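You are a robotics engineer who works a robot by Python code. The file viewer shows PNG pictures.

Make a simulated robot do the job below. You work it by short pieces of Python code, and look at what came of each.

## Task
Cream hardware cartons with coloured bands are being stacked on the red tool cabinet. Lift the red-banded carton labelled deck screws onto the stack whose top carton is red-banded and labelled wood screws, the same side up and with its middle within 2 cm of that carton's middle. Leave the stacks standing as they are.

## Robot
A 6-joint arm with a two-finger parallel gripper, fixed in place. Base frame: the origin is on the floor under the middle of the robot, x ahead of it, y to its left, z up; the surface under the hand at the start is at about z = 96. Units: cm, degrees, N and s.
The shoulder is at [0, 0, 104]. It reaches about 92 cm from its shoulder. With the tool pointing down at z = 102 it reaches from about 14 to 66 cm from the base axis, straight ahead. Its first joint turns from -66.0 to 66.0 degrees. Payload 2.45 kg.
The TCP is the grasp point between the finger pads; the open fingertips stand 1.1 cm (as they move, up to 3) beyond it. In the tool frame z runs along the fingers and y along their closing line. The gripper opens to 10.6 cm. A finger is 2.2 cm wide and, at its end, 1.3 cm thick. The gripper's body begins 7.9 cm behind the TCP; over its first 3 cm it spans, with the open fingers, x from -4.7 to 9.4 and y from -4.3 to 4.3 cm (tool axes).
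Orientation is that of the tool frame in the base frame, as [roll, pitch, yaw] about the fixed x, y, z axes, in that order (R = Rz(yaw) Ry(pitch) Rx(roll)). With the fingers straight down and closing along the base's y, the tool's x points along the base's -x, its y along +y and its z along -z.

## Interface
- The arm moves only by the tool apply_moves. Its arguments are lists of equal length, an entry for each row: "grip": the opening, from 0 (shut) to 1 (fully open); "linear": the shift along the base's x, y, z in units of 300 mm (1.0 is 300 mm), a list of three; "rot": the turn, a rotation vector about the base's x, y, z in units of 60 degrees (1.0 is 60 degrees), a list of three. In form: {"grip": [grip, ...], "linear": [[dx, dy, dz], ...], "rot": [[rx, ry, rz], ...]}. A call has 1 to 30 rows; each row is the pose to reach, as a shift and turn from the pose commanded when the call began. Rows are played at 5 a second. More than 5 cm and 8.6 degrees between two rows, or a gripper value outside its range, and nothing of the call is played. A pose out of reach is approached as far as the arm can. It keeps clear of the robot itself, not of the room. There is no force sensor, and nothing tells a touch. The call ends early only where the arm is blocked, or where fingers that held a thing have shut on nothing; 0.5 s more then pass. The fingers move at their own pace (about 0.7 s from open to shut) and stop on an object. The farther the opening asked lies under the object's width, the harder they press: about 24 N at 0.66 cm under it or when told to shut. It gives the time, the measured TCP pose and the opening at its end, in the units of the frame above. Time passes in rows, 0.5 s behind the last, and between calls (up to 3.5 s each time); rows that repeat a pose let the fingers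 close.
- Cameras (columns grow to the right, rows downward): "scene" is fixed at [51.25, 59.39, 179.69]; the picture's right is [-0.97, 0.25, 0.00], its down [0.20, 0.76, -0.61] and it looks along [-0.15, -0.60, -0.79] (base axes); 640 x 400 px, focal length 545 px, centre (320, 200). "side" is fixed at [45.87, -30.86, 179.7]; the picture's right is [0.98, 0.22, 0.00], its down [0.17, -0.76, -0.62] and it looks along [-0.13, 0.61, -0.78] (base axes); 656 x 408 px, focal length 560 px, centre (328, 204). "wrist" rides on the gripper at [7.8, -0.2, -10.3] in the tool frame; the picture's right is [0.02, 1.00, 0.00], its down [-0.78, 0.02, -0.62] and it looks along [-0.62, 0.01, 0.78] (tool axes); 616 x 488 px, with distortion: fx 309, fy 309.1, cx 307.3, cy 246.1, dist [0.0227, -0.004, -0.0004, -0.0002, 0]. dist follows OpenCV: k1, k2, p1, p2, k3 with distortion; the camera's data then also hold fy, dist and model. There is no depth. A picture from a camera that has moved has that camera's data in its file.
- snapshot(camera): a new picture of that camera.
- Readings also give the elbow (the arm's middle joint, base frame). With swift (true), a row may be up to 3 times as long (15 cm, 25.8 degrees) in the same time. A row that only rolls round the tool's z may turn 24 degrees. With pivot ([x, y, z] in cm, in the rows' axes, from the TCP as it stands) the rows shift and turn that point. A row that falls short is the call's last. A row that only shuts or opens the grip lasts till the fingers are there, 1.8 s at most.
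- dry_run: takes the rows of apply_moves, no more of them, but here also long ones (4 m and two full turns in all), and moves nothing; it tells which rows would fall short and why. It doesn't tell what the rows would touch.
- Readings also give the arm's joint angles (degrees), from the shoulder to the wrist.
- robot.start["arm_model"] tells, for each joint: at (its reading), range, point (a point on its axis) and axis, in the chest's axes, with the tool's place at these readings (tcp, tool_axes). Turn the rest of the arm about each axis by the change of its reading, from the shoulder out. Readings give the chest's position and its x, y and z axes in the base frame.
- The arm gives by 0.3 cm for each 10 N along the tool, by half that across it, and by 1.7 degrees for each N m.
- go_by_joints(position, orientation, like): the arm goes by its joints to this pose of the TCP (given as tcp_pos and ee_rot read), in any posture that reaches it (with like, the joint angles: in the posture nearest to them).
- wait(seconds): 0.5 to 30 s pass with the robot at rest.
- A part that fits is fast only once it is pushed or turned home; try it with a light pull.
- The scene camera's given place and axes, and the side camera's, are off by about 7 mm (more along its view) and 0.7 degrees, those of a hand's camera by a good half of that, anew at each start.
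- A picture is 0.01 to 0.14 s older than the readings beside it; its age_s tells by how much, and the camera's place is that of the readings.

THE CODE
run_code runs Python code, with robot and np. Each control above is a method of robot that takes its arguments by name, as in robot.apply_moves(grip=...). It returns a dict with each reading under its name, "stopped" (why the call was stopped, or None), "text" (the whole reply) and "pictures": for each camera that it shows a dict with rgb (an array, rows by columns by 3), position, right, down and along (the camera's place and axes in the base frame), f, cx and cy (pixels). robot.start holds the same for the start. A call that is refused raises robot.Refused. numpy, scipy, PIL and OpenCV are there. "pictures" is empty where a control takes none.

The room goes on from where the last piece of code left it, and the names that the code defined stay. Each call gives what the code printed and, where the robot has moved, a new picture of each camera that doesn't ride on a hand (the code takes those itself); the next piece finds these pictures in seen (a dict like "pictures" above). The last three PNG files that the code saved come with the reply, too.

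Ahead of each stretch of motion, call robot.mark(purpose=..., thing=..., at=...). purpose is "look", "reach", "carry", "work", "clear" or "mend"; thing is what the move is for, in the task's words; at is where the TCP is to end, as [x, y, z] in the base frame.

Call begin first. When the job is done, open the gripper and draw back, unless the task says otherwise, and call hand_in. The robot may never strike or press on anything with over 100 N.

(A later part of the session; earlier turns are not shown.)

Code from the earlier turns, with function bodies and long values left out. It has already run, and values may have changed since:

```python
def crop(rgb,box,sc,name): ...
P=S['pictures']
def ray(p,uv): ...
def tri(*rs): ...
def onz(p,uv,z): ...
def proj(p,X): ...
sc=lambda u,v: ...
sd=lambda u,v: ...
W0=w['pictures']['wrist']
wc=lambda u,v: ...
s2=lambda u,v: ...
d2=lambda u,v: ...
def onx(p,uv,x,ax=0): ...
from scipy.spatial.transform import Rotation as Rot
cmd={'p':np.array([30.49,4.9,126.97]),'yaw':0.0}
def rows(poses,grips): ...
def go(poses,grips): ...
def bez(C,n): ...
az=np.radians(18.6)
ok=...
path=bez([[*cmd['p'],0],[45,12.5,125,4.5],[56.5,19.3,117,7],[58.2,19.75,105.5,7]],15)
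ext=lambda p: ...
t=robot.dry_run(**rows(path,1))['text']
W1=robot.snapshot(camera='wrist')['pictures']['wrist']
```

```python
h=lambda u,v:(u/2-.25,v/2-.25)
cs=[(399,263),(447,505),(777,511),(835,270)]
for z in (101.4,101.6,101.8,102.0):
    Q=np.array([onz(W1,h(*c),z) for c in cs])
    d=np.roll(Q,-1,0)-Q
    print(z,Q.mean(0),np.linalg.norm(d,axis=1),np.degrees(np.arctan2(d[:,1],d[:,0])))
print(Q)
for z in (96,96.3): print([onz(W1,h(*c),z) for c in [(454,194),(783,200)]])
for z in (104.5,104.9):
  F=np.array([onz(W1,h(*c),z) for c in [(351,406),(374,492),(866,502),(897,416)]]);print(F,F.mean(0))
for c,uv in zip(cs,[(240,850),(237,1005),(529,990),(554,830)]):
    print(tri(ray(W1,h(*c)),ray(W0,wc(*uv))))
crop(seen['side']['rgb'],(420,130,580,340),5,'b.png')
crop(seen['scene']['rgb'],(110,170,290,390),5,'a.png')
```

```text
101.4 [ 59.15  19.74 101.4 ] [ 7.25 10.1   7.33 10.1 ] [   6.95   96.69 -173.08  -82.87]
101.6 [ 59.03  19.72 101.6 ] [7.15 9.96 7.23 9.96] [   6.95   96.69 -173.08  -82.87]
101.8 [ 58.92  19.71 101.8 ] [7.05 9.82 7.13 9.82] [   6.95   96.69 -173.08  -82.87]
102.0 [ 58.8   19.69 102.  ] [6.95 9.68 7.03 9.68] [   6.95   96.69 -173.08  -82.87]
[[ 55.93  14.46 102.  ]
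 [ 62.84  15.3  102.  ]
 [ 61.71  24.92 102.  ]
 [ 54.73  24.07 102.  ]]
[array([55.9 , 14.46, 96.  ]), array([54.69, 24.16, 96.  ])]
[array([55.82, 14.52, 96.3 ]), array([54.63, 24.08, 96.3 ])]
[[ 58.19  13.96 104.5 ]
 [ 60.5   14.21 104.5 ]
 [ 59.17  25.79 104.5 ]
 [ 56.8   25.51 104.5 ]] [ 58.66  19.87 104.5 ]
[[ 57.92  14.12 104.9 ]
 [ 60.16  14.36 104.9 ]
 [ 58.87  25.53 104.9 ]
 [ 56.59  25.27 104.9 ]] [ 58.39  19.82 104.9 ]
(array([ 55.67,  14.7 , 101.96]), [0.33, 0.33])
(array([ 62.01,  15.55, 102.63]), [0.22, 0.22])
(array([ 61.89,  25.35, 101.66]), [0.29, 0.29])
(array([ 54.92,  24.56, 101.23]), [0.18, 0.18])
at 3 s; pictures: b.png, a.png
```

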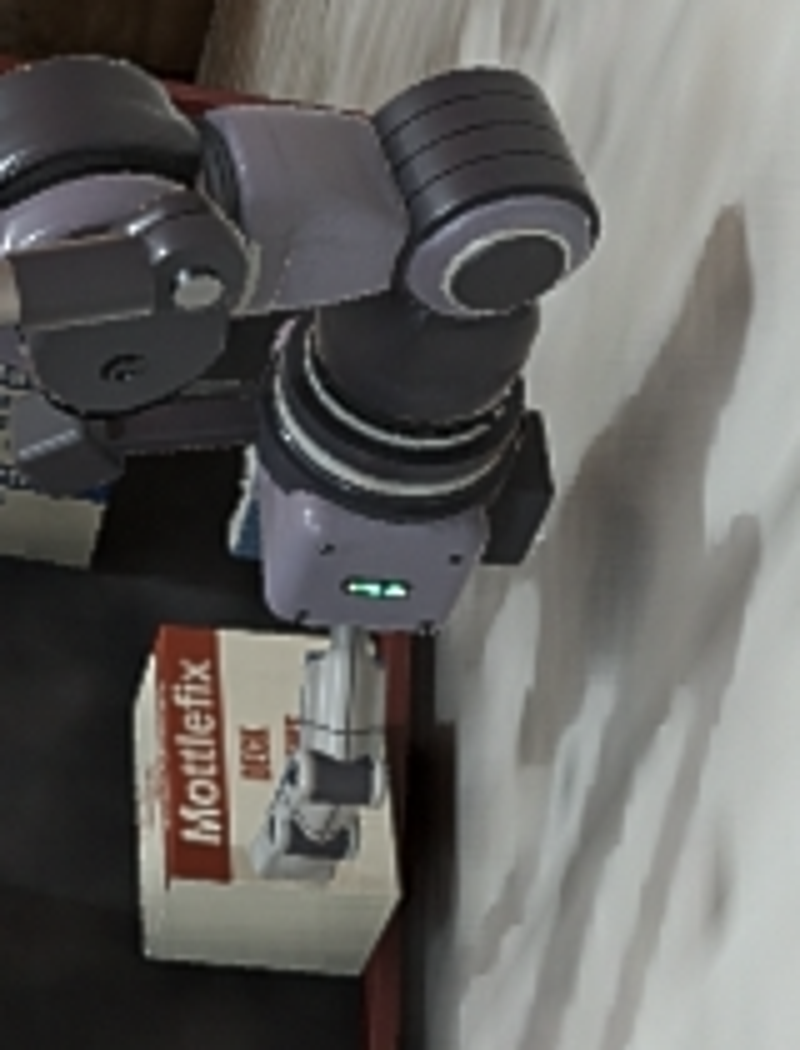

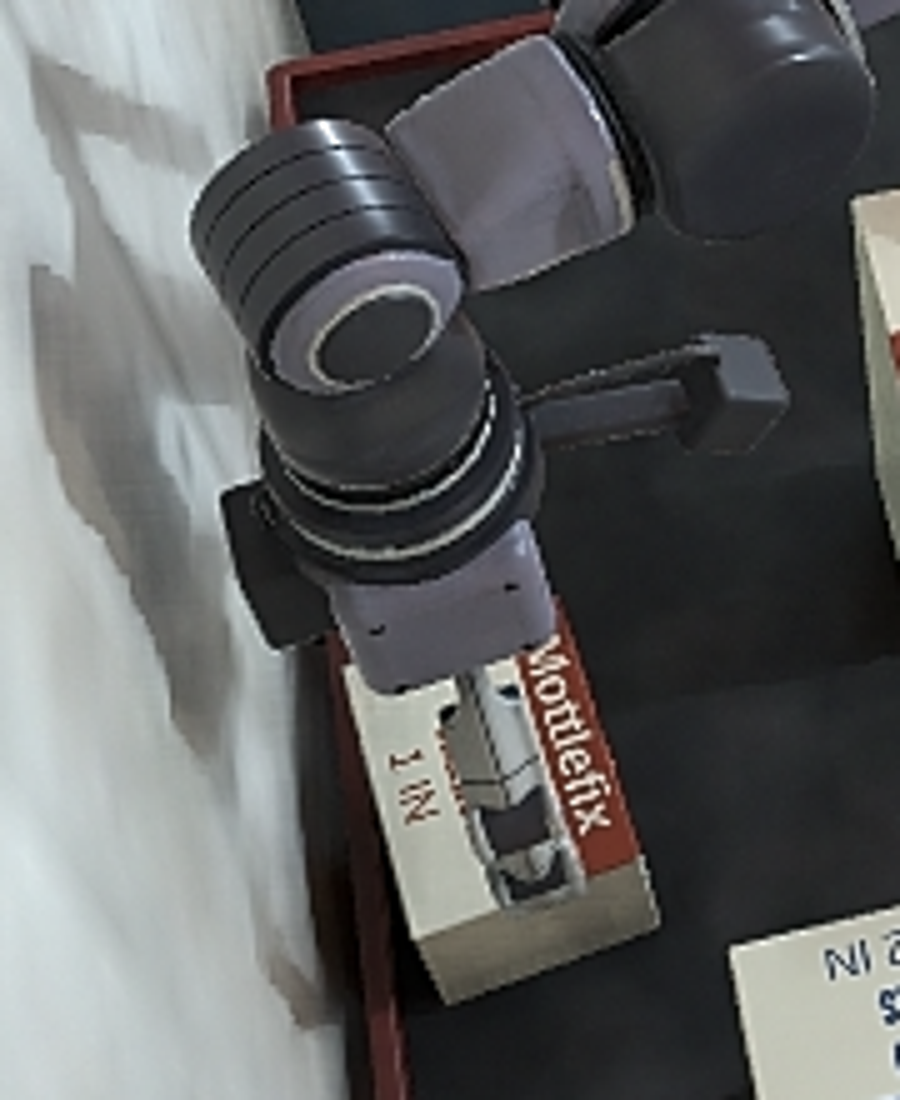

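```python
G=[58.5,19.62,99.3,7]
path=bez([[*cmd['p'],7],[58.5,19.62,104,7],[58.5,19.62,102,7],G],7)
r=go(list(path)+[G],[1]*7+[0])
W2=robot.snapshot(camera='wrist')['pictures']['wrist']
crop(W2['rgb'],(0,0,616,488),2,'c.png')
rg=r
```

```text
time_s: 6.2
tcp_pos: [58.66, 19.57, 99.35]
ee_rot: [-179.9, -0.1, -173.2]
gripper_width: 9.48
joint angles: [-18.5, 47.7, 0.0, 96.0, -0.1, 90.0, 11.7]
elbow: [22.26, 7.38, 124.86]
joints allow a turn about the tool's z of: [160.0, -180.0]
chest position: [-0.02, -0.04, 104.13]
chest axes: [[1.0, 0.0, 0.0], [0.0, 1.0, 0.0], [0.0, 0.0, 1.0]]
stopped: None
at 6 s; pictures: scene, side, c.png
```

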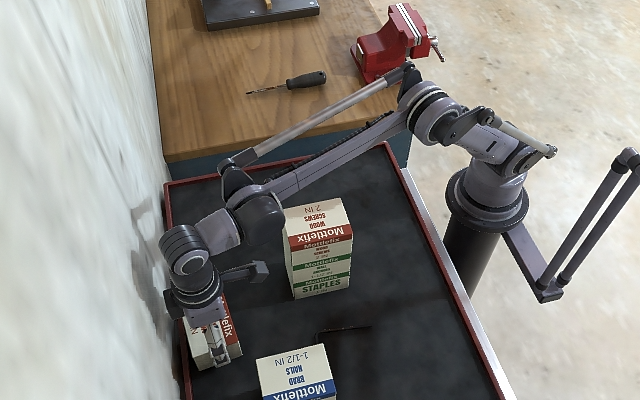

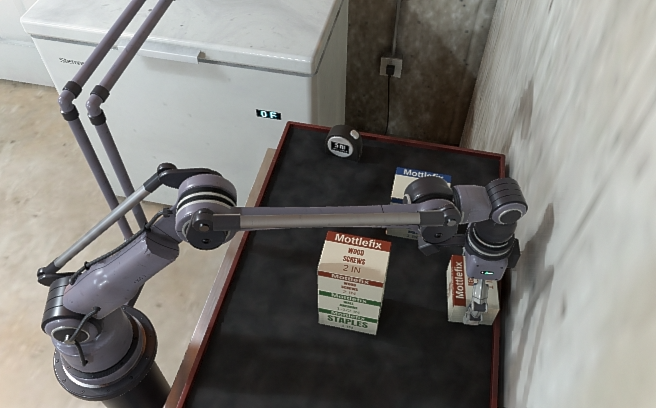

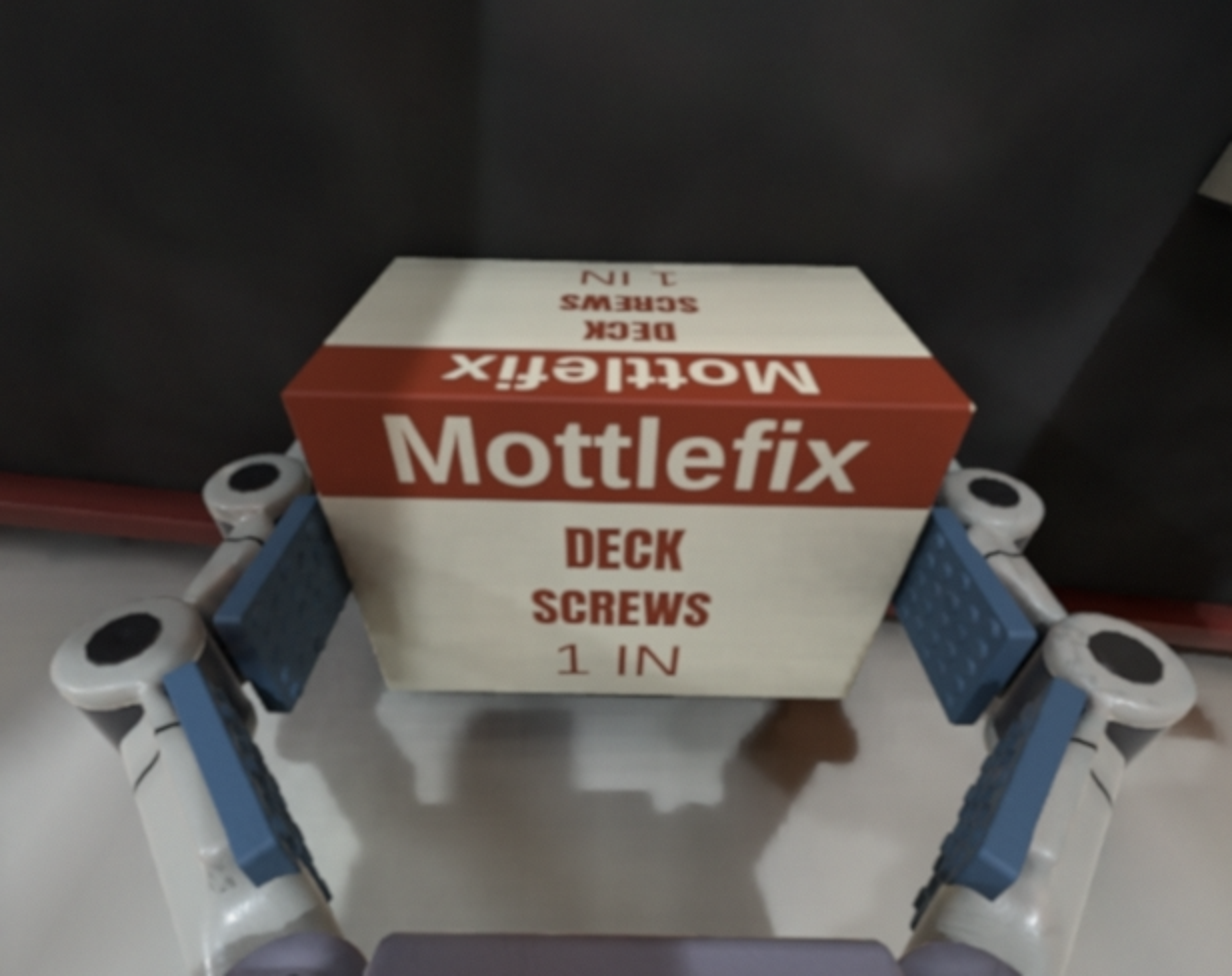

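```python
T=np.array([39.75,13.0])
n=26
pp=bez([G[:3],[58.3,19.6,109],[56,18.8,118],[50,16.5,123],[40.5,13.3,121],[*T,118.2]],n)
# yaw: trapezoid rate
wv=np.zeros(n);wv[8:]=[1,2.5,4,5.5,7,7.5,7.5,7.5,7.5,7.5,7.5,7.5,7,6,5,3.5,2,.8]
yaw=7-96.8*np.cumsum(wv)/wv.sum()
carry=np.c_[pp,yaw]
def boxpts(lo,hi):
    g=[np.linspace(a,b,7) for a,b in zip(lo,hi)]
    return np.array(np.meshgrid(*g)).reshape(3,-1).T
parts=np.vstack([boxpts((-3.6,-4.8,-3.3),(3.6,4.8,2.5)),boxpts((-1.3,-7.3,-1.6),(1.3,7.3,8)),boxpts((-4.3,-4.3,7.9),(4.3,4.3,15)),boxpts((-9.4,-2,7.9),(4.9,2,14))])
def dist(Q,lo,hi): return np.linalg.norm(np.maximum(0,np.maximum(np.array(lo)-Q,Q-np.array(hi))),axis=1).min()
for p,e in zip(carry,ext(carry)):
    Q=Rot.from_euler('z',p[3],degrees=True).apply(parts)+p[:3]
    print(p,round(e,1),'wall %.1f wood %.1f blue %.1f'%(65-Q[:,0].max(),dist(Q,(35,9.3,96),(44.8,16.7,113)),dist(Q,(43,29.3,96),(52.8,36.6,107.4))))
print(robot.dry_run(**rows(carry,0))['text'])
```

```text
[58.5  19.62 99.43  7.  ] 51.6 wall 1.4 wood 4.6 blue 4.4
[58.49 19.62 99.8   7.  ] 51.8 wall 1.4 wood 4.5 blue 4.4
[ 58.47  19.61 100.43   7.  ] 52.0 wall 1.4 wood 4.5 blue 4.3
[ 58.42  19.6  101.28   7.  ] 52.3 wall 1.5 wood 4.5 blue 4.3
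[ 58.35  19.58 102.36   7.  ] 52.6 wall 1.5 wood 4.4 blue 4.3
[ 58.22  19.54 103.65   7.  ] 53.0 wall 1.7 wood 4.3 blue 4.2
[ 58.03  19.48 105.11   7.  ] 53.5 wall 1.9 wood 4.1 blue 4.1
[ 57.75  19.38 106.73   7.  ] 53.9 wall 2.1 wood 4.1 blue 4.0
[ 57.35  19.24 108.47   6.  ] 54.4 wall 2.6 wood 4.8 blue 3.8
[ 56.8   19.05 110.29   3.5 ] 54.8 wall 3.2 wood 5.9 blue 4.0
[ 56.08  18.79 112.14  -0.5 ] 55.2 wall 4.0 wood 7.3 blue 4.9
[ 55.15  18.46 113.95  -6.  ] 55.4 wall 4.8 wood 6.3 blue 6.3
[ 54.01  18.05 115.65 -13.  ] 55.5 wall 5.8 wood 4.6 blue 7.6
[ 52.66  17.56 117.16 -20.5 ] 55.3 wall 6.8 wood 2.9 blue 8.8
[ 51.13  17.01 118.42 -28.  ] 54.9 wall 8.1 wood 2.3 blue 10.0
[ 49.47  16.42 119.37 -35.5 ] 54.3 wall 9.5 wood 3.1 blue 11.1
[ 47.78  15.82 120.   -43.  ] 53.5 wall 11.1 wood 3.7 blue 12.0
[ 46.12  15.23 120.33 -50.5 ] 52.5 wall 12.4 wood 4.0 blue 12.7
[ 44.57  14.69 120.41 -58.  ] 51.5 wall 13.6 wood 4.1 blue 13.2
[ 43.18  14.2  120.27 -65.5 ] 50.4 wall 14.6 wood 4.0 blue 13.7
[ 41.99  13.79 119.97 -72.5 ] 49.4 wall 15.7 wood 3.7 blue 14.1
[ 41.05  13.46 119.56 -78.5 ] 48.5 wall 16.5 wood 3.3 blue 14.4
[ 40.37  13.22 119.09 -83.5 ] 47.7 wall 17.2 wood 2.8 blue 14.6
[ 39.96  13.08 118.65 -87.  ] 47.1 wall 17.7 wood 2.3 blue 14.7
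[ 39.79  13.02 118.32 -89.  ] 46.7 wall 17.9 wood 2.0 blue 14.7
[ 39.75  13.   118.2  -89.8 ] 46.6 wall 17.9 wood 1.9 blue 14.7
every row is in reach
at 6 s; pictures: scene, side
```

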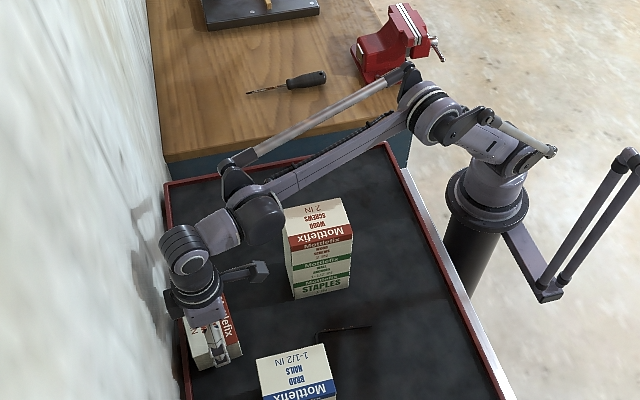

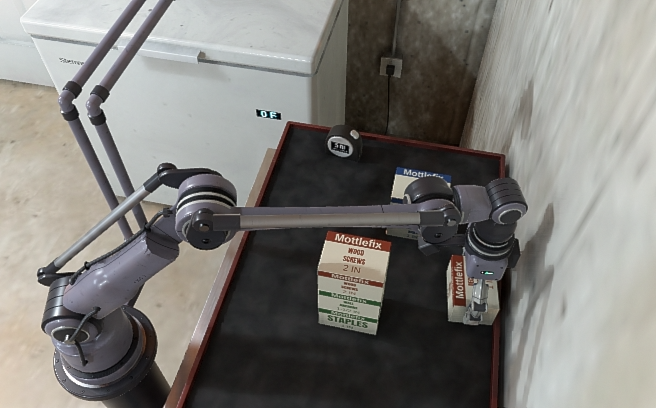

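```python
robot.mark(purpose='carry',thing='red-banded carton labelled deck screws',at=[39.8,13.0,116.1])
r=go(carry[1:7],0)
W3=robot.snapshot(camera='wrist')['pictures']['wrist']
def band(p):
    a=p['rgb'][150:300,200:420].astype(float);m=(a[...,0]>1.6*a[...,1])&(a[...,0]>60)
    return np.array(np.nonzero(m)).mean(1),m.sum()
print(band(W2),band(W3))
if np.abs(band(W2)[0]-band(W3)[0]).max()<4 and r['gripper_width']>9.2 and not r['stopped']:
    r=go(carry[7:],0)
    W3=robot.snapshot(camera='wrist')['pictures']['wrist']
    print(band(W3))
crop(W3['rgb'],(0,0,616,488),2,'c.png')
A=robot.snapshot(camera='scene')['pictures']['scene'];B=robot.snapshot(camera='side')['pictures']['side']
crop(A['rgb'],(240,130,400,310),6,'a.png');crop(B['rgb'],(280,170,440,350),6,'b.png')
```

```text
time_s: 7.8
tcp_pos: [57.99, 19.49, 105.06]
ee_rot: [-179.9, -0.1, -173.2]
gripper_width: 9.48
joint angles: [-18.6, 46.2, 0.0, 85.6, -0.1, 90.1, 11.8]
elbow: [21.35, 7.24, 125.57]
joints allow a turn about the tool's z of: [160.0, -180.0]
chest position: [-0.01, -0.04, 104.13]
chest axes: [[1.0, 0.0, -0.0001], [0.0, 1.0, 0.0], [0.0001, 0.0, 1.0]]
stopped: None
(array([ 65.23, 108.97]), np.int64(10480)) (array([ 65.48, 108.73]), np.int64(10465))
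time_s: 9.2
tcp_pos: [55.52, 18.54, 113.45]
ee_rot: [-179.9, -0.1, 176.1]
gripper_width: 3.83
joint angles: [-18.5, 43.0, 0.0, 71.6, -0.1, 90.1, 22.4]
elbow: [20.11, 6.77, 126.74]
joints allow a turn about the tool's z of: [150.0, -190.0]
chest position: [-0.02, -0.04, 104.13]
chest axes: [[1.0, 0.0, 0.0], [0.0, 1.0, 0.0], [0.0, 0.0, 1.0]]
stopped in row 5: the held thing left the tool; the commanded pose is now the measured one
stopped: stopped in row 5: the held thing left the tool; the commanded pose is now the measured one
(array([ 49.55, 125.04]), np.int64(745))
at 9 s; pictures: scene, side, c.png, a.png, b.png
```

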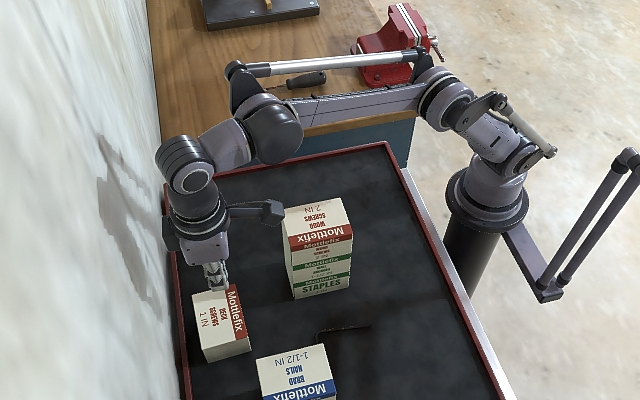

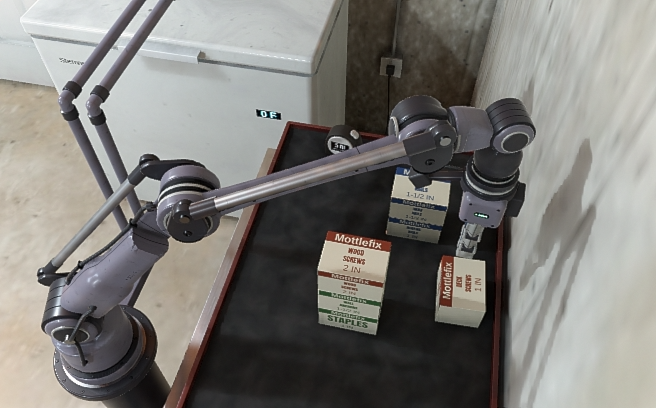

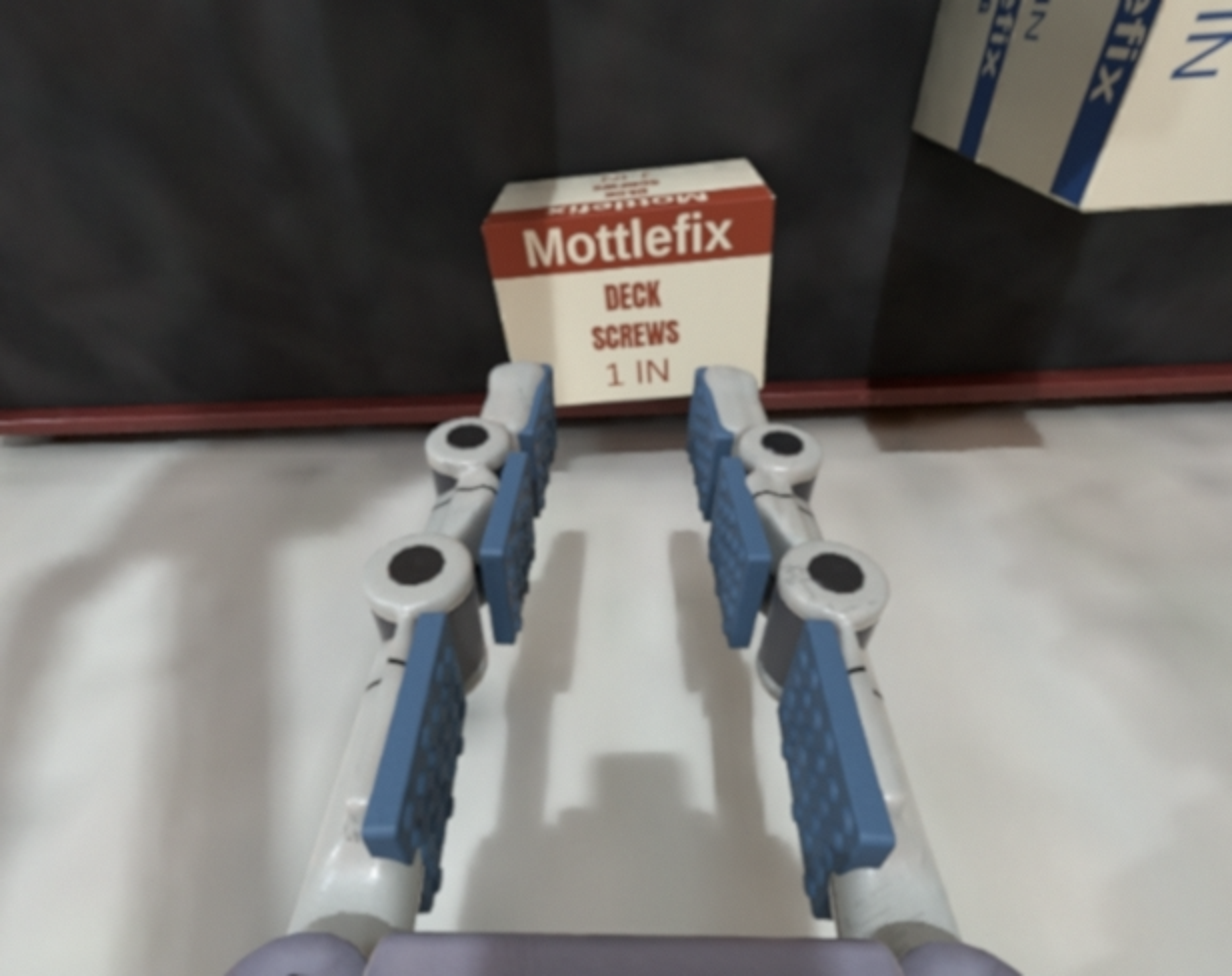

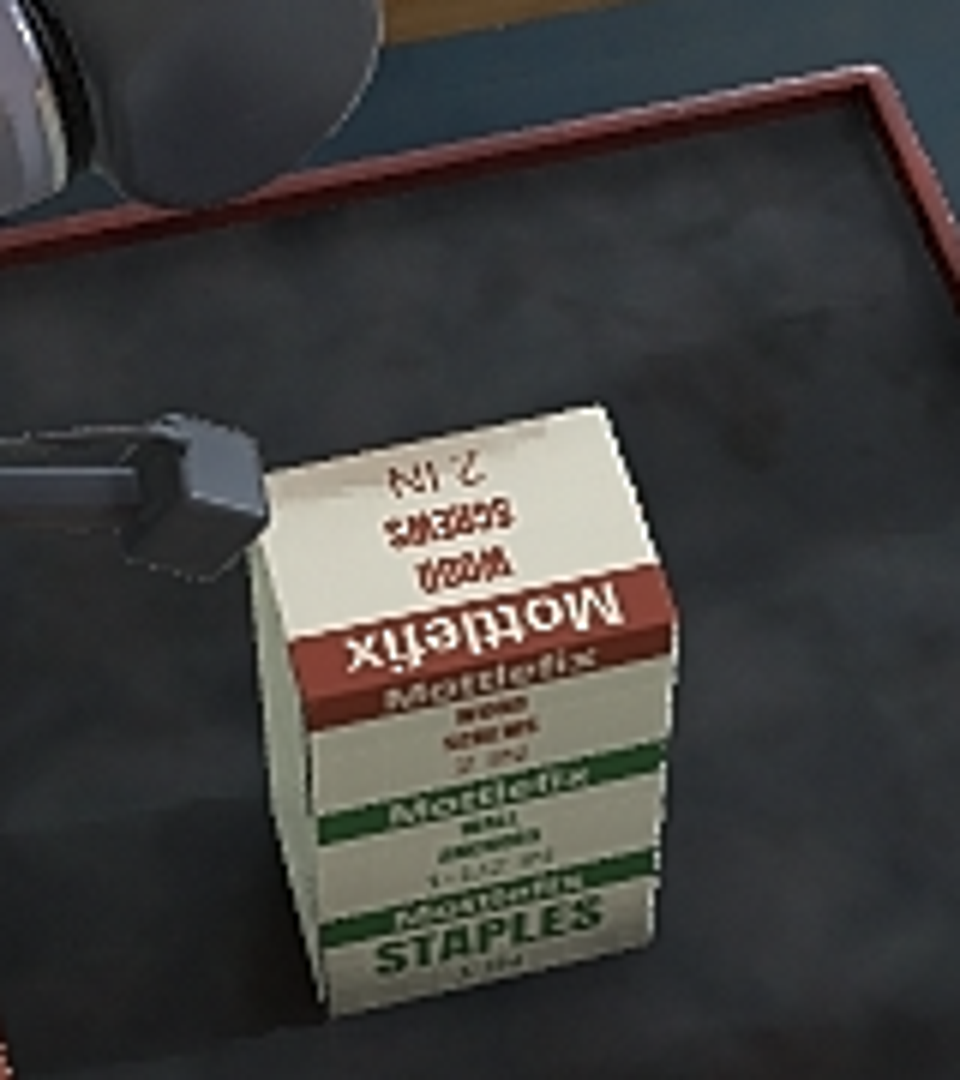

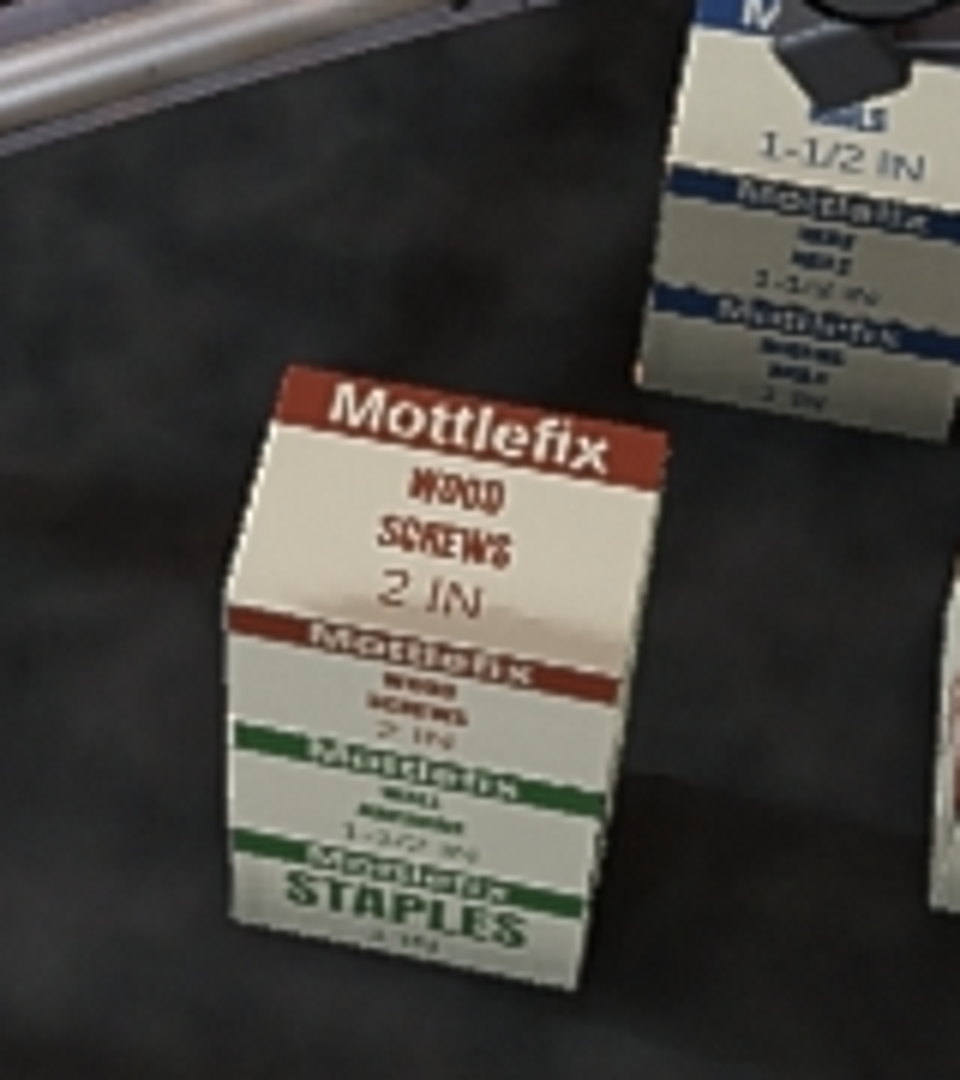

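```python
s=robot.snapshot(camera='wrist');print(s['text']);W4=s['pictures']['wrist']
crop(W4['rgb'],(200,50,440,250),5,'c.png')
crop(seen['scene']['rgb'],(160,180,380,400),5,'a.png')
crop(seen['side']['rgb'],(300,150,520,350),5,'b.png')
```

```text
taken
at 9 s; pictures: c.png, a.png, b.png
```

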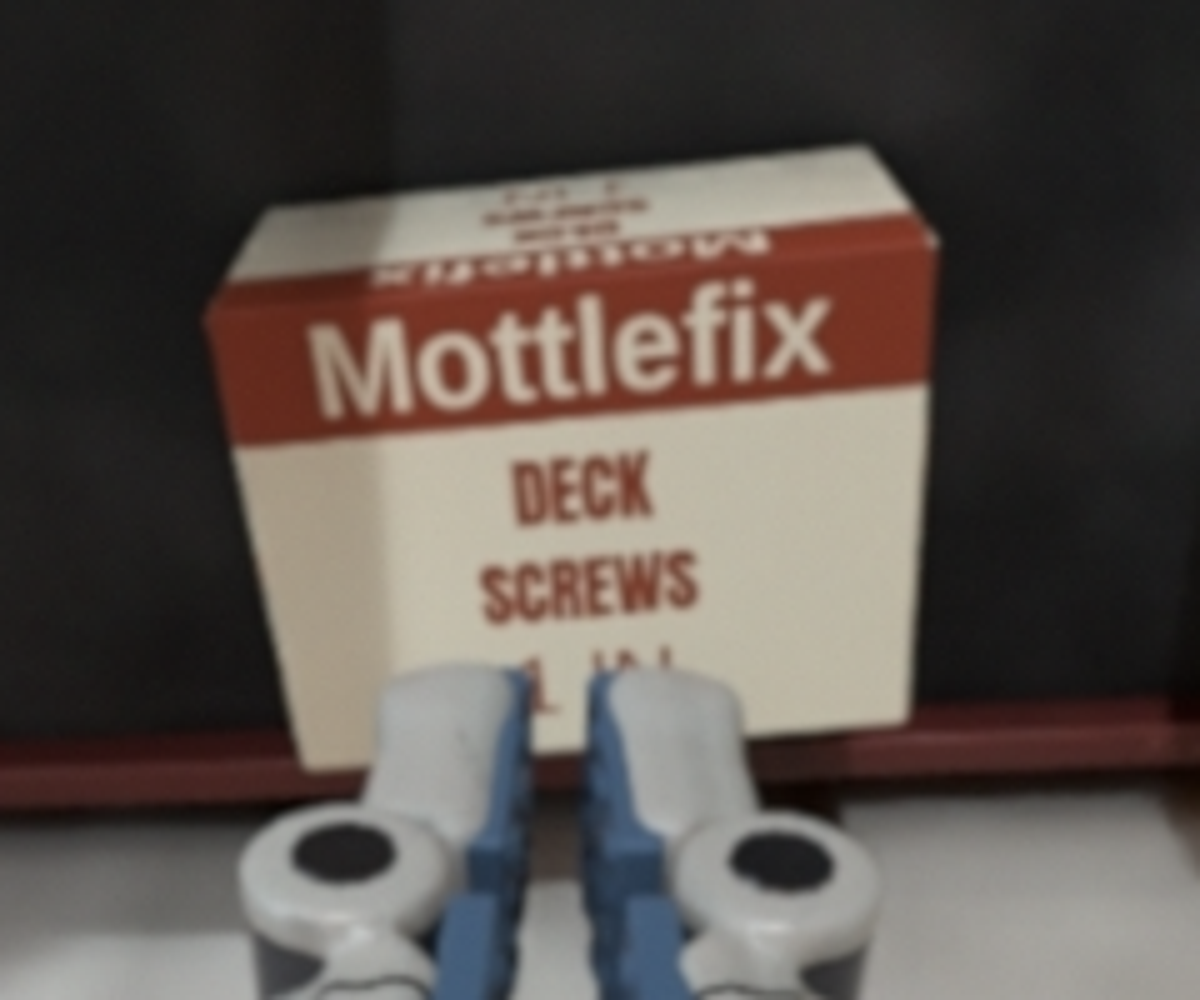

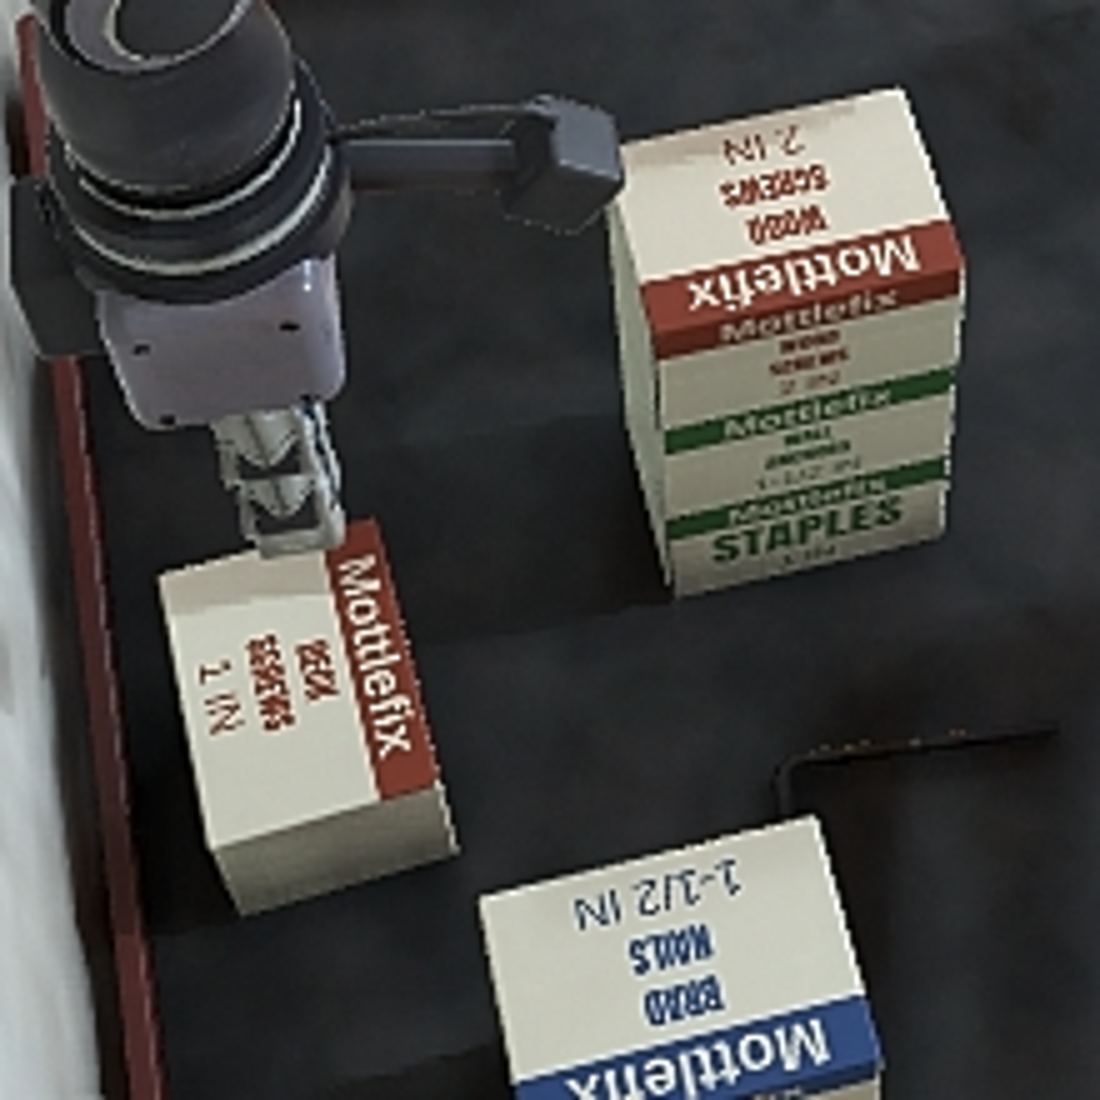

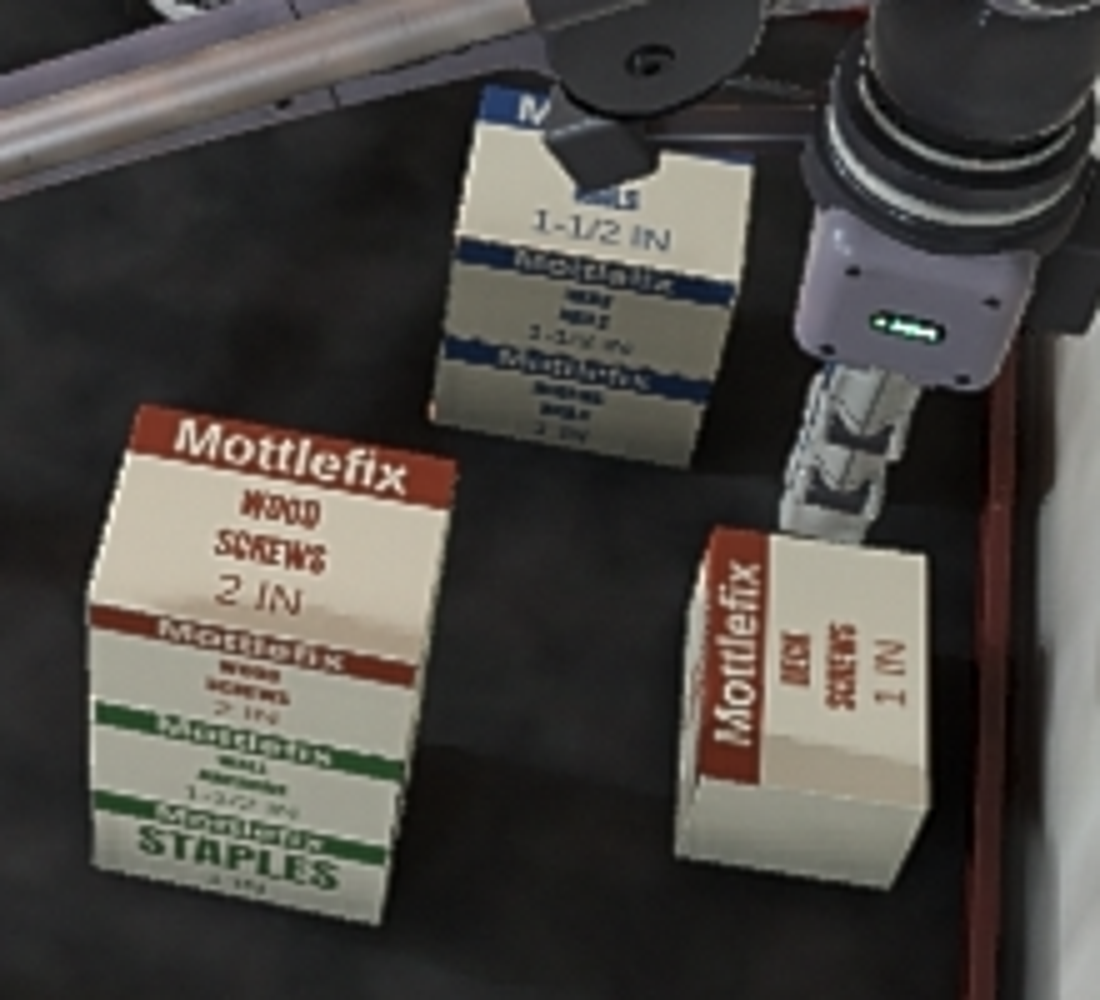

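```python
deck2=[((373,516),(696,776)),((159,577),(931,806)),((214,848),(926,553)),((440,786),(714,527))]
Xs=np.array([tri(ray(P['scene'],sc(*a)),ray(P['side'],sd(*b)))[0] for a,b in deck2]);d=np.roll(Xs,-1,0)-Xs
print(Xs,Xs.mean(0),np.linalg.norm(d,axis=1),np.degrees(np.arctan2(d[:,1],d[:,0])))
w4=lambda u,v:(200+u/5-.4,50+v/5-.4)
for z in (101.8,102,102.2,102.4):
    Q=np.array([onz(W4,w4(*c),z) for c in [(205,318),(304,771),(909,720),(939,240)]]);d=np.roll(Q,-1,0)-Q
    print(z,Q.mean(0),np.linalg.norm(d,axis=1),np.degrees(np.arctan2(d[:,1],d[:,0])))
print('in first grasp')
for z in (101.8,102,102.2,102.4):
    Q=np.array([onz(W2,h(*c),z) for c in [(282,394),(389,689),(844,698),(976,409)]]);d=np.roll(Q,-1,0)-Q
    print(z,Q.mean(0),np.linalg.norm(d,axis=1),np.degrees(np.arctan2(d[:,1],d[:,0])))
for z in (96,96.3,96.6):
    Q=np.array([onz(W2,h(*c),z) for c in [(396,257),(857,267)]]);print(Q,np.linalg.norm(Q[0]-Q[1]))
print(W3['position'],W4['position'],W4['right'])
```

```text
[[ 53.73  13.8  101.98]
 [ 60.77  14.31 102.02]
 [ 60.2   23.7  101.9 ]
 [ 53.33  23.35 101.71]] [ 57.01  18.79 101.9 ] [7.06 9.41 6.88 9.56] [   4.1    93.49 -177.09  -87.62]
101.8 [ 56.66  19.2  101.8 ] [6.99 9.73 7.01 9.72] [   2.74   92.86 -177.23  -87.01]
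102 [ 56.57  19.2  102.  ] [6.93 9.64 6.95 9.63] [   2.74   92.86 -177.23  -87.01]
102.2 [ 56.49  19.19 102.2 ] [6.86 9.55 6.89 9.54] [   2.74   92.86 -177.23  -87.01]
102.4 [ 56.41  19.19 102.4 ] [6.8  9.46 6.82 9.45] [   2.74   92.86 -177.23  -87.01]
in first grasp
101.8 [ 59.12  19.85 101.8 ] [ 7.33 10.07  7.42 10.21] [   7.15   95.97 -173.96  -83.47]
102 [ 58.91  19.81 102.  ] [7.14 9.81 7.24 9.95] [   7.15   95.97 -173.96  -83.47]
102.2 [ 58.71  19.78 102.2 ] [6.96 9.56 7.05 9.7 ] [   7.15   95.97 -173.96  -83.47]
102.4 [ 58.5   19.75 102.4 ] [6.78 9.31 6.87 9.44] [   7.15   95.97 -173.96  -83.47]
[[55.91 14.42 96.  ]
 [54.73 24.45 96.  ]] 10.095486154103474
[[55.8  14.51 96.3 ]
 [54.64 24.32 96.3 ]] 9.876019063796875
[[55.69 14.6  96.6 ]
 [54.56 24.19 96.6 ]] 9.656551973490279
[ 47.75  18.99 123.66] [ 47.73  18.97 123.65] [ 0.05  1.   -0.  ]
at 9 s; pictures: none, as the robot has not moved
```

```python
cmd['p']=np.array([55.51,18.53,113.45]);cmd['yaw']=-3.9
robot.mark(purpose='mend',thing='red-banded carton labelled deck screws',at=[56.75,18.97,98.55])
path=bez([[*cmd['p'],-3.9],[56.5,18.9,110.5,1.5],[56.75,18.97,108,2.9],[56.75,18.97,105.6,2.9]],8)
r=go(path,1)
W5=robot.snapshot(camera='wrist')['pictures']['wrist']
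crop(W5['rgb'],(0,0,616,488),2,'c.png')
```

```text
time_s: 11.5
tcp_pos: [56.79, 19.08, 105.39]
ee_rot: [-179.9, -0.1, -177.3]
gripper_width: 10.57
joint angles: [-18.6, 42.6, 0.0, 87.9, -0.1, 90.1, 15.9]
elbow: [19.85, 6.88, 126.88]
joints allow a turn about the tool's z of: [150.0, -180.0]
chest position: [-0.02, -0.04, 104.13]
chest axes: [[1.0, 0.0, 0.0], [0.0, 1.0, 0.0], [0.0, 0.0, 1.0]]
stopped: None
at 11 s; pictures: scene, side, c.png
```

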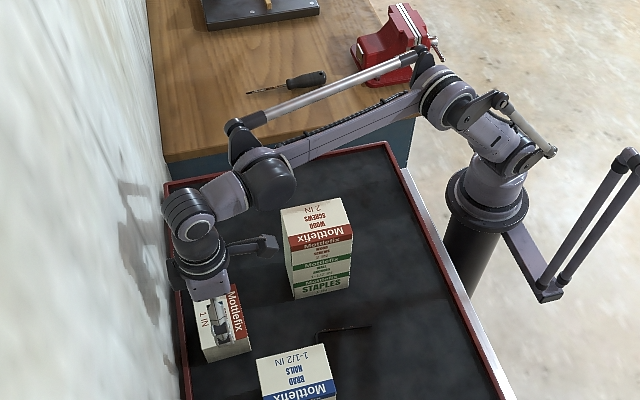

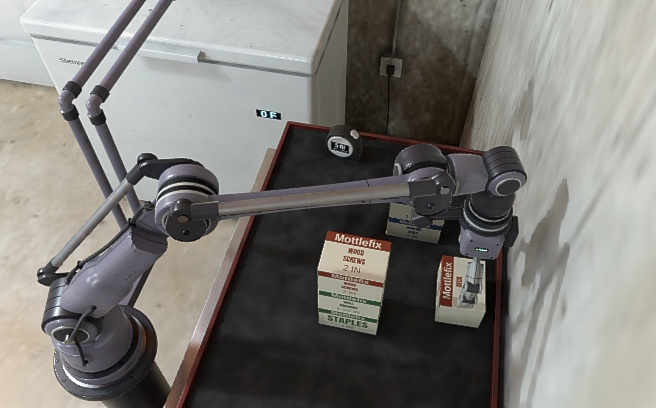

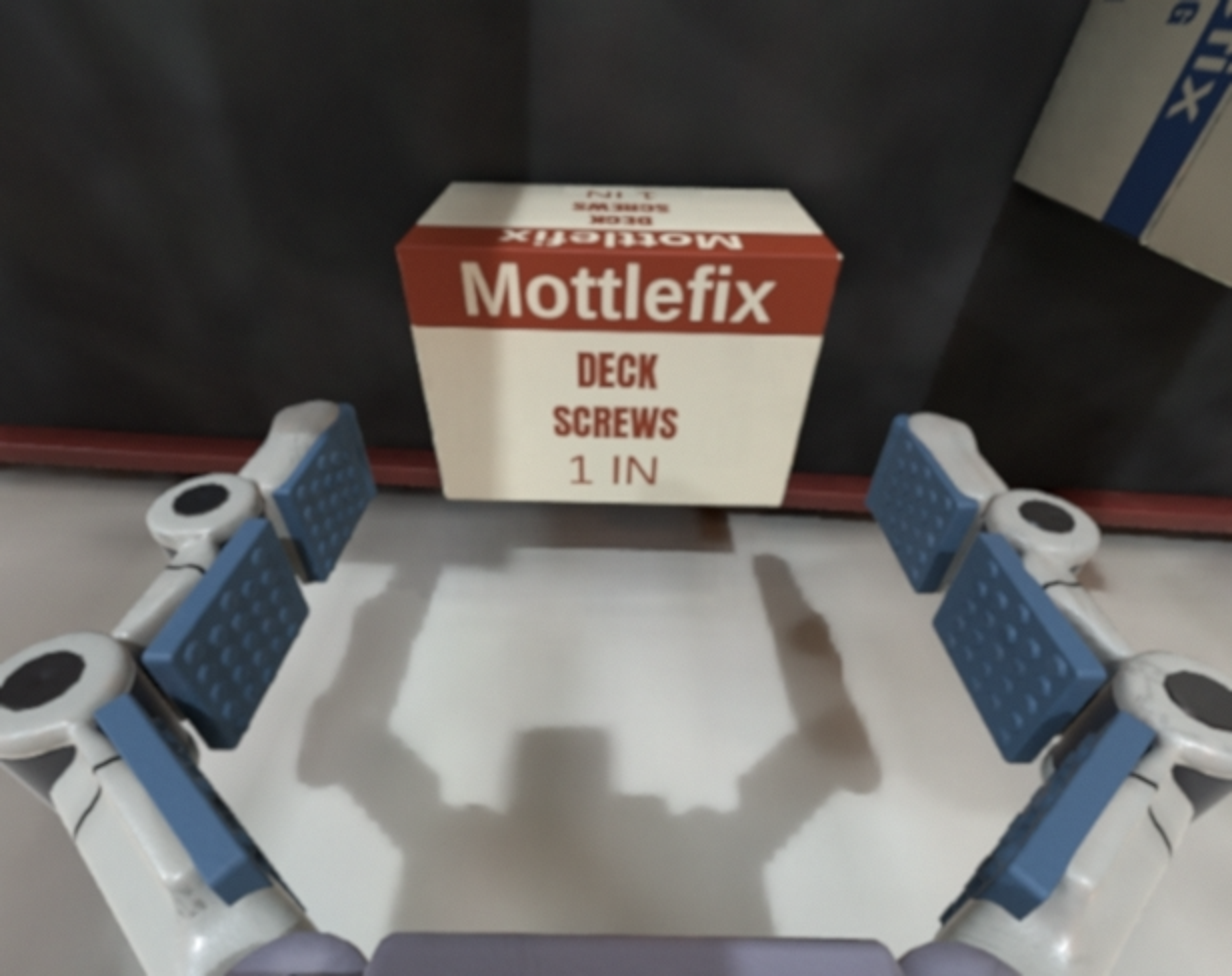

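```python
Q=np.array([onz(W5,h(*c),102.2) for c in [(396,247),(444,497),(782,505),(843,258)]]);print(Q.mean(0))
cmd['p']=np.array([56.78,19.05,105.48])
G2=[56.68,18.95,98.5,2.7]
path=bez([[*cmd['p'],2.9],[56.68,18.95,104,2.7],[56.68,18.95,102,2.7],G2],7)
r=go(list(path)+[G2],[1]*7+[0])
W6=robot.snapshot(camera='wrist')['pictures']['wrist']
crop(W6['rgb'],(0,0,616,488),2,'c.png')
rg=r
```

```text
[ 56.52  19.01 102.2 ]
time_s: 14.1
tcp_pos: [56.69, 18.93, 98.47]
ee_rot: [180.0, -0.1, -177.3]
gripper_width: 9.49
joint angles: [-18.4, 43.7, 0.0, 101.1, 0.0, 90.1, 15.7]
elbow: [20.5, 6.91, 126.89]
joints allow a turn about the tool's z of: [150.0, -180.0]
chest position: [-0.02, -0.04, 104.13]
chest axes: [[1.0, 0.0, 0.0], [0.0, 1.0, 0.0], [0.0, 0.0, 1.0]]
stopped: None
at 14 s; pictures: scene, side, c.png
```

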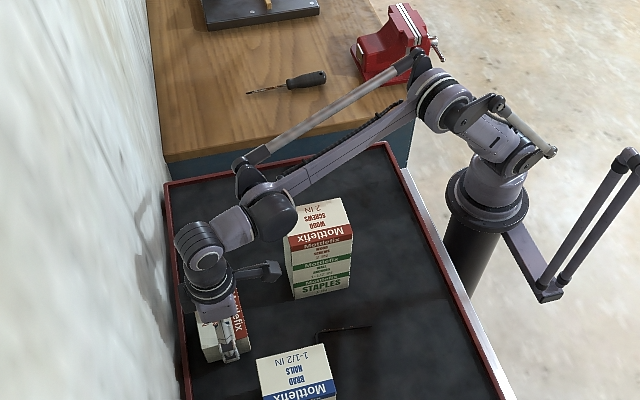

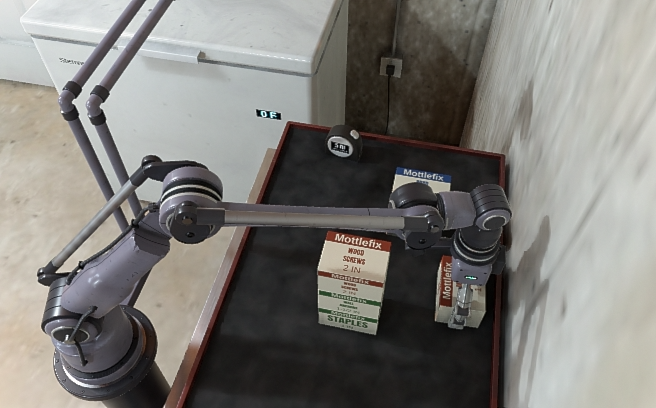

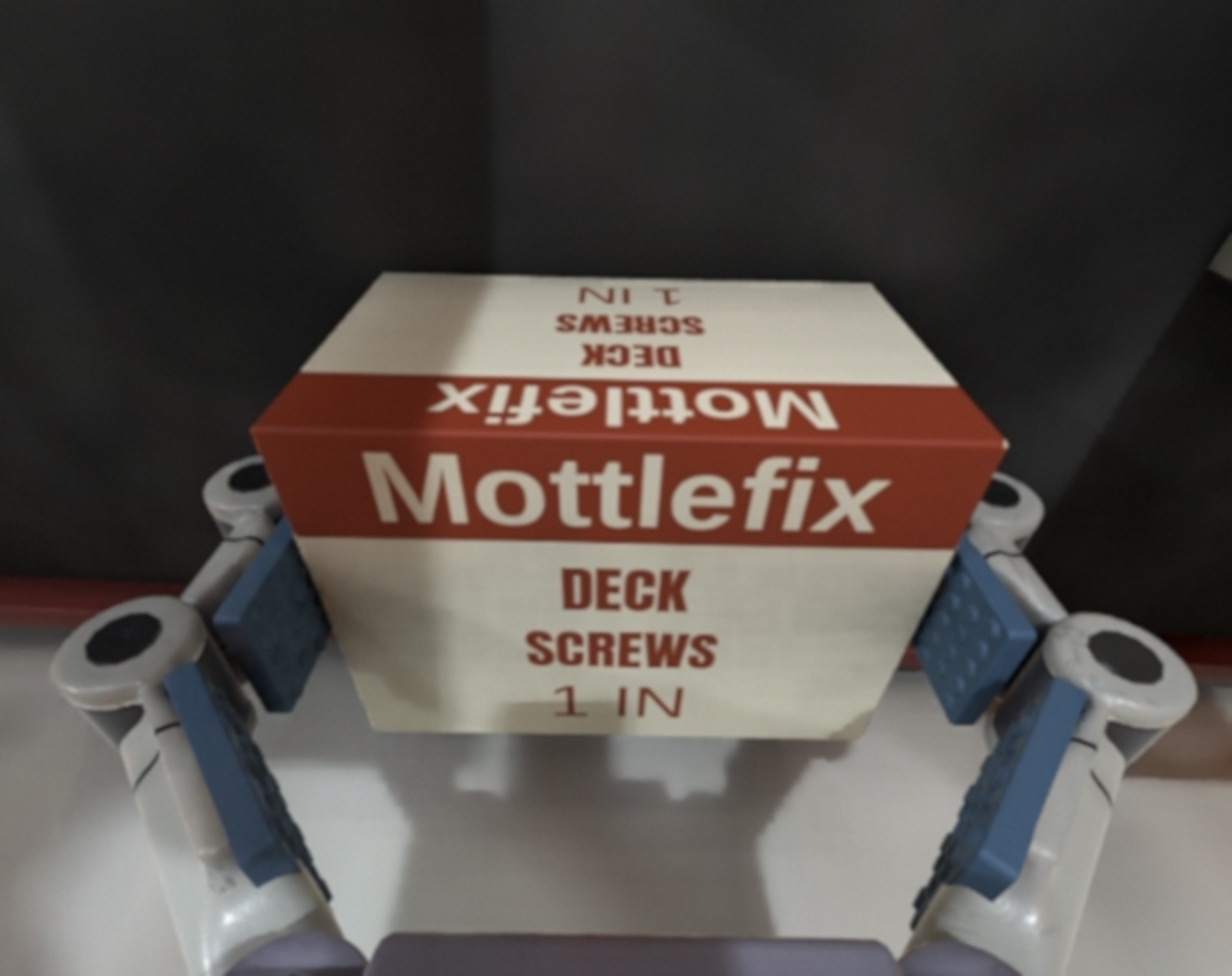

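```python
T=np.array([39.8,12.95]);n=30
pp=bez([G2[:3],[56.7,18.95,108.5],[56,18.7,118],[50,16.5,122],[40.5,13.2,120],[*T,117.2]],n)
wv=np.zeros(n);wv[8:]=np.sin(np.linspace(0,np.pi,24)[1:-1])
yaw=2.7-92.8*np.cumsum(wv)/wv.sum()
carry=np.c_[pp,yaw]
parts=np.vstack([boxpts((-3.6,-4.8,-2.5),(3.6,4.8,3.4)),boxpts((-1.3,-7.3,-1.7),(1.3,7.3,8)),boxpts((-4.3,-4.3,7.9),(4.3,4.3,15)),boxpts((-9.4,-2,7.9),(4.9,2,14))])
for p,e in zip(carry,ext(carry)):
    Q=Rot.from_euler('z',p[3],degrees=True).apply(parts)+p[:3]
    print(p,round(e,1),'wall %.1f wood %.1f blue %.1f'%(65-Q[:,0].max(),dist(Q,(35,9.3,96),(44.8,16.7,113)),dist(Q,(43,29.3,96),(52.8,36.6,107.4))))
print(robot.dry_run(**rows(carry,0))['text'])
```

```text
[56.68 18.95 98.59  2.7 ] 49.5 wall 3.3 wood 2.6 blue 3.8
[56.68 18.95 98.87  2.7 ] 49.6 wall 3.3 wood 2.6 blue 3.8
[56.68 18.95 99.33  2.7 ] 49.8 wall 3.3 wood 2.6 blue 3.8
[56.68 18.95 99.97  2.7 ] 50.0 wall 3.3 wood 2.6 blue 3.8
[ 56.67  18.94 100.77   2.7 ] 50.3 wall 3.3 wood 2.6 blue 3.8
[ 56.64  18.93 101.74   2.7 ] 50.7 wall 3.4 wood 2.5 blue 3.8
[ 56.6   18.92 102.86   2.7 ] 51.1 wall 3.4 wood 2.5 blue 3.8
[ 56.53  18.89 104.11   2.7 ] 51.6 wall 3.5 wood 2.4 blue 3.8
[ 56.42  18.85 105.49   1.84] 52.1 wall 3.6 wood 2.3 blue 3.8
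[ 56.25  18.79 106.97   0.12] 52.6 wall 3.8 wood 2.8 blue 3.9
[ 55.99  18.7  108.53  -2.41] 53.2 wall 4.0 wood 3.9 blue 3.9
[ 55.63  18.57 110.14  -5.7 ] 53.7 wall 4.3 wood 5.3 blue 4.2
[ 55.13  18.39 111.77  -9.71] 54.1 wall 4.7 wood 6.0 blue 5.0
[ 54.47  18.15 113.38 -14.35] 54.5 wall 5.3 wood 5.0 blue 6.1
[ 53.62  17.84 114.9  -19.53] 54.7 wall 5.9 wood 3.8 blue 7.4
[ 52.57  17.46 116.28 -25.17] 54.7 wall 6.7 wood 2.6 blue 8.7
[ 51.33  17.02 117.44 -31.15] 54.4 wall 7.8 wood 2.2 blue 9.8
[ 49.96  16.53 118.34 -37.37] 54.0 wall 9.0 wood 2.8 blue 10.8
[ 48.52  16.02 118.98 -43.7 ] 53.3 wall 10.4 wood 3.5 blue 11.7
[ 47.07  15.51 119.36 -50.03] 52.5 wall 11.5 wood 3.9 blue 12.4
[ 45.68  15.02 119.51 -56.25] 51.6 wall 12.5 wood 4.0 blue 12.9
[ 44.38  14.56 119.49 -62.23] 50.7 wall 13.6 wood 4.0 blue 13.4
[ 43.2   14.14 119.33 -67.87] 49.7 wall 14.5 wood 3.8 blue 13.8
[ 42.18  13.78 119.05 -73.05] 48.8 wall 15.5 wood 3.6 blue 14.1
[ 41.33  13.49 118.7  -77.69] 48.0 wall 16.3 wood 3.2 blue 14.3
[ 40.67  13.25 118.31 -81.7 ] 47.2 wall 16.9 wood 2.8 blue 14.5
[ 40.2   13.09 117.9  -84.99] 46.6 wall 17.4 wood 2.4 blue 14.6
[ 39.94  13.   117.54 -87.52] 46.1 wall 17.7 wood 2.0 blue 14.6
[ 39.83  12.96 117.29 -89.24] 45.9 wall 17.9 wood 1.8 blue 14.7
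[ 39.8   12.95 117.2  -90.1 ] 45.8 wall 17.9 wood 1.7 blue 14.7
every row is in reach
at 14 s; pictures: scene, side
```

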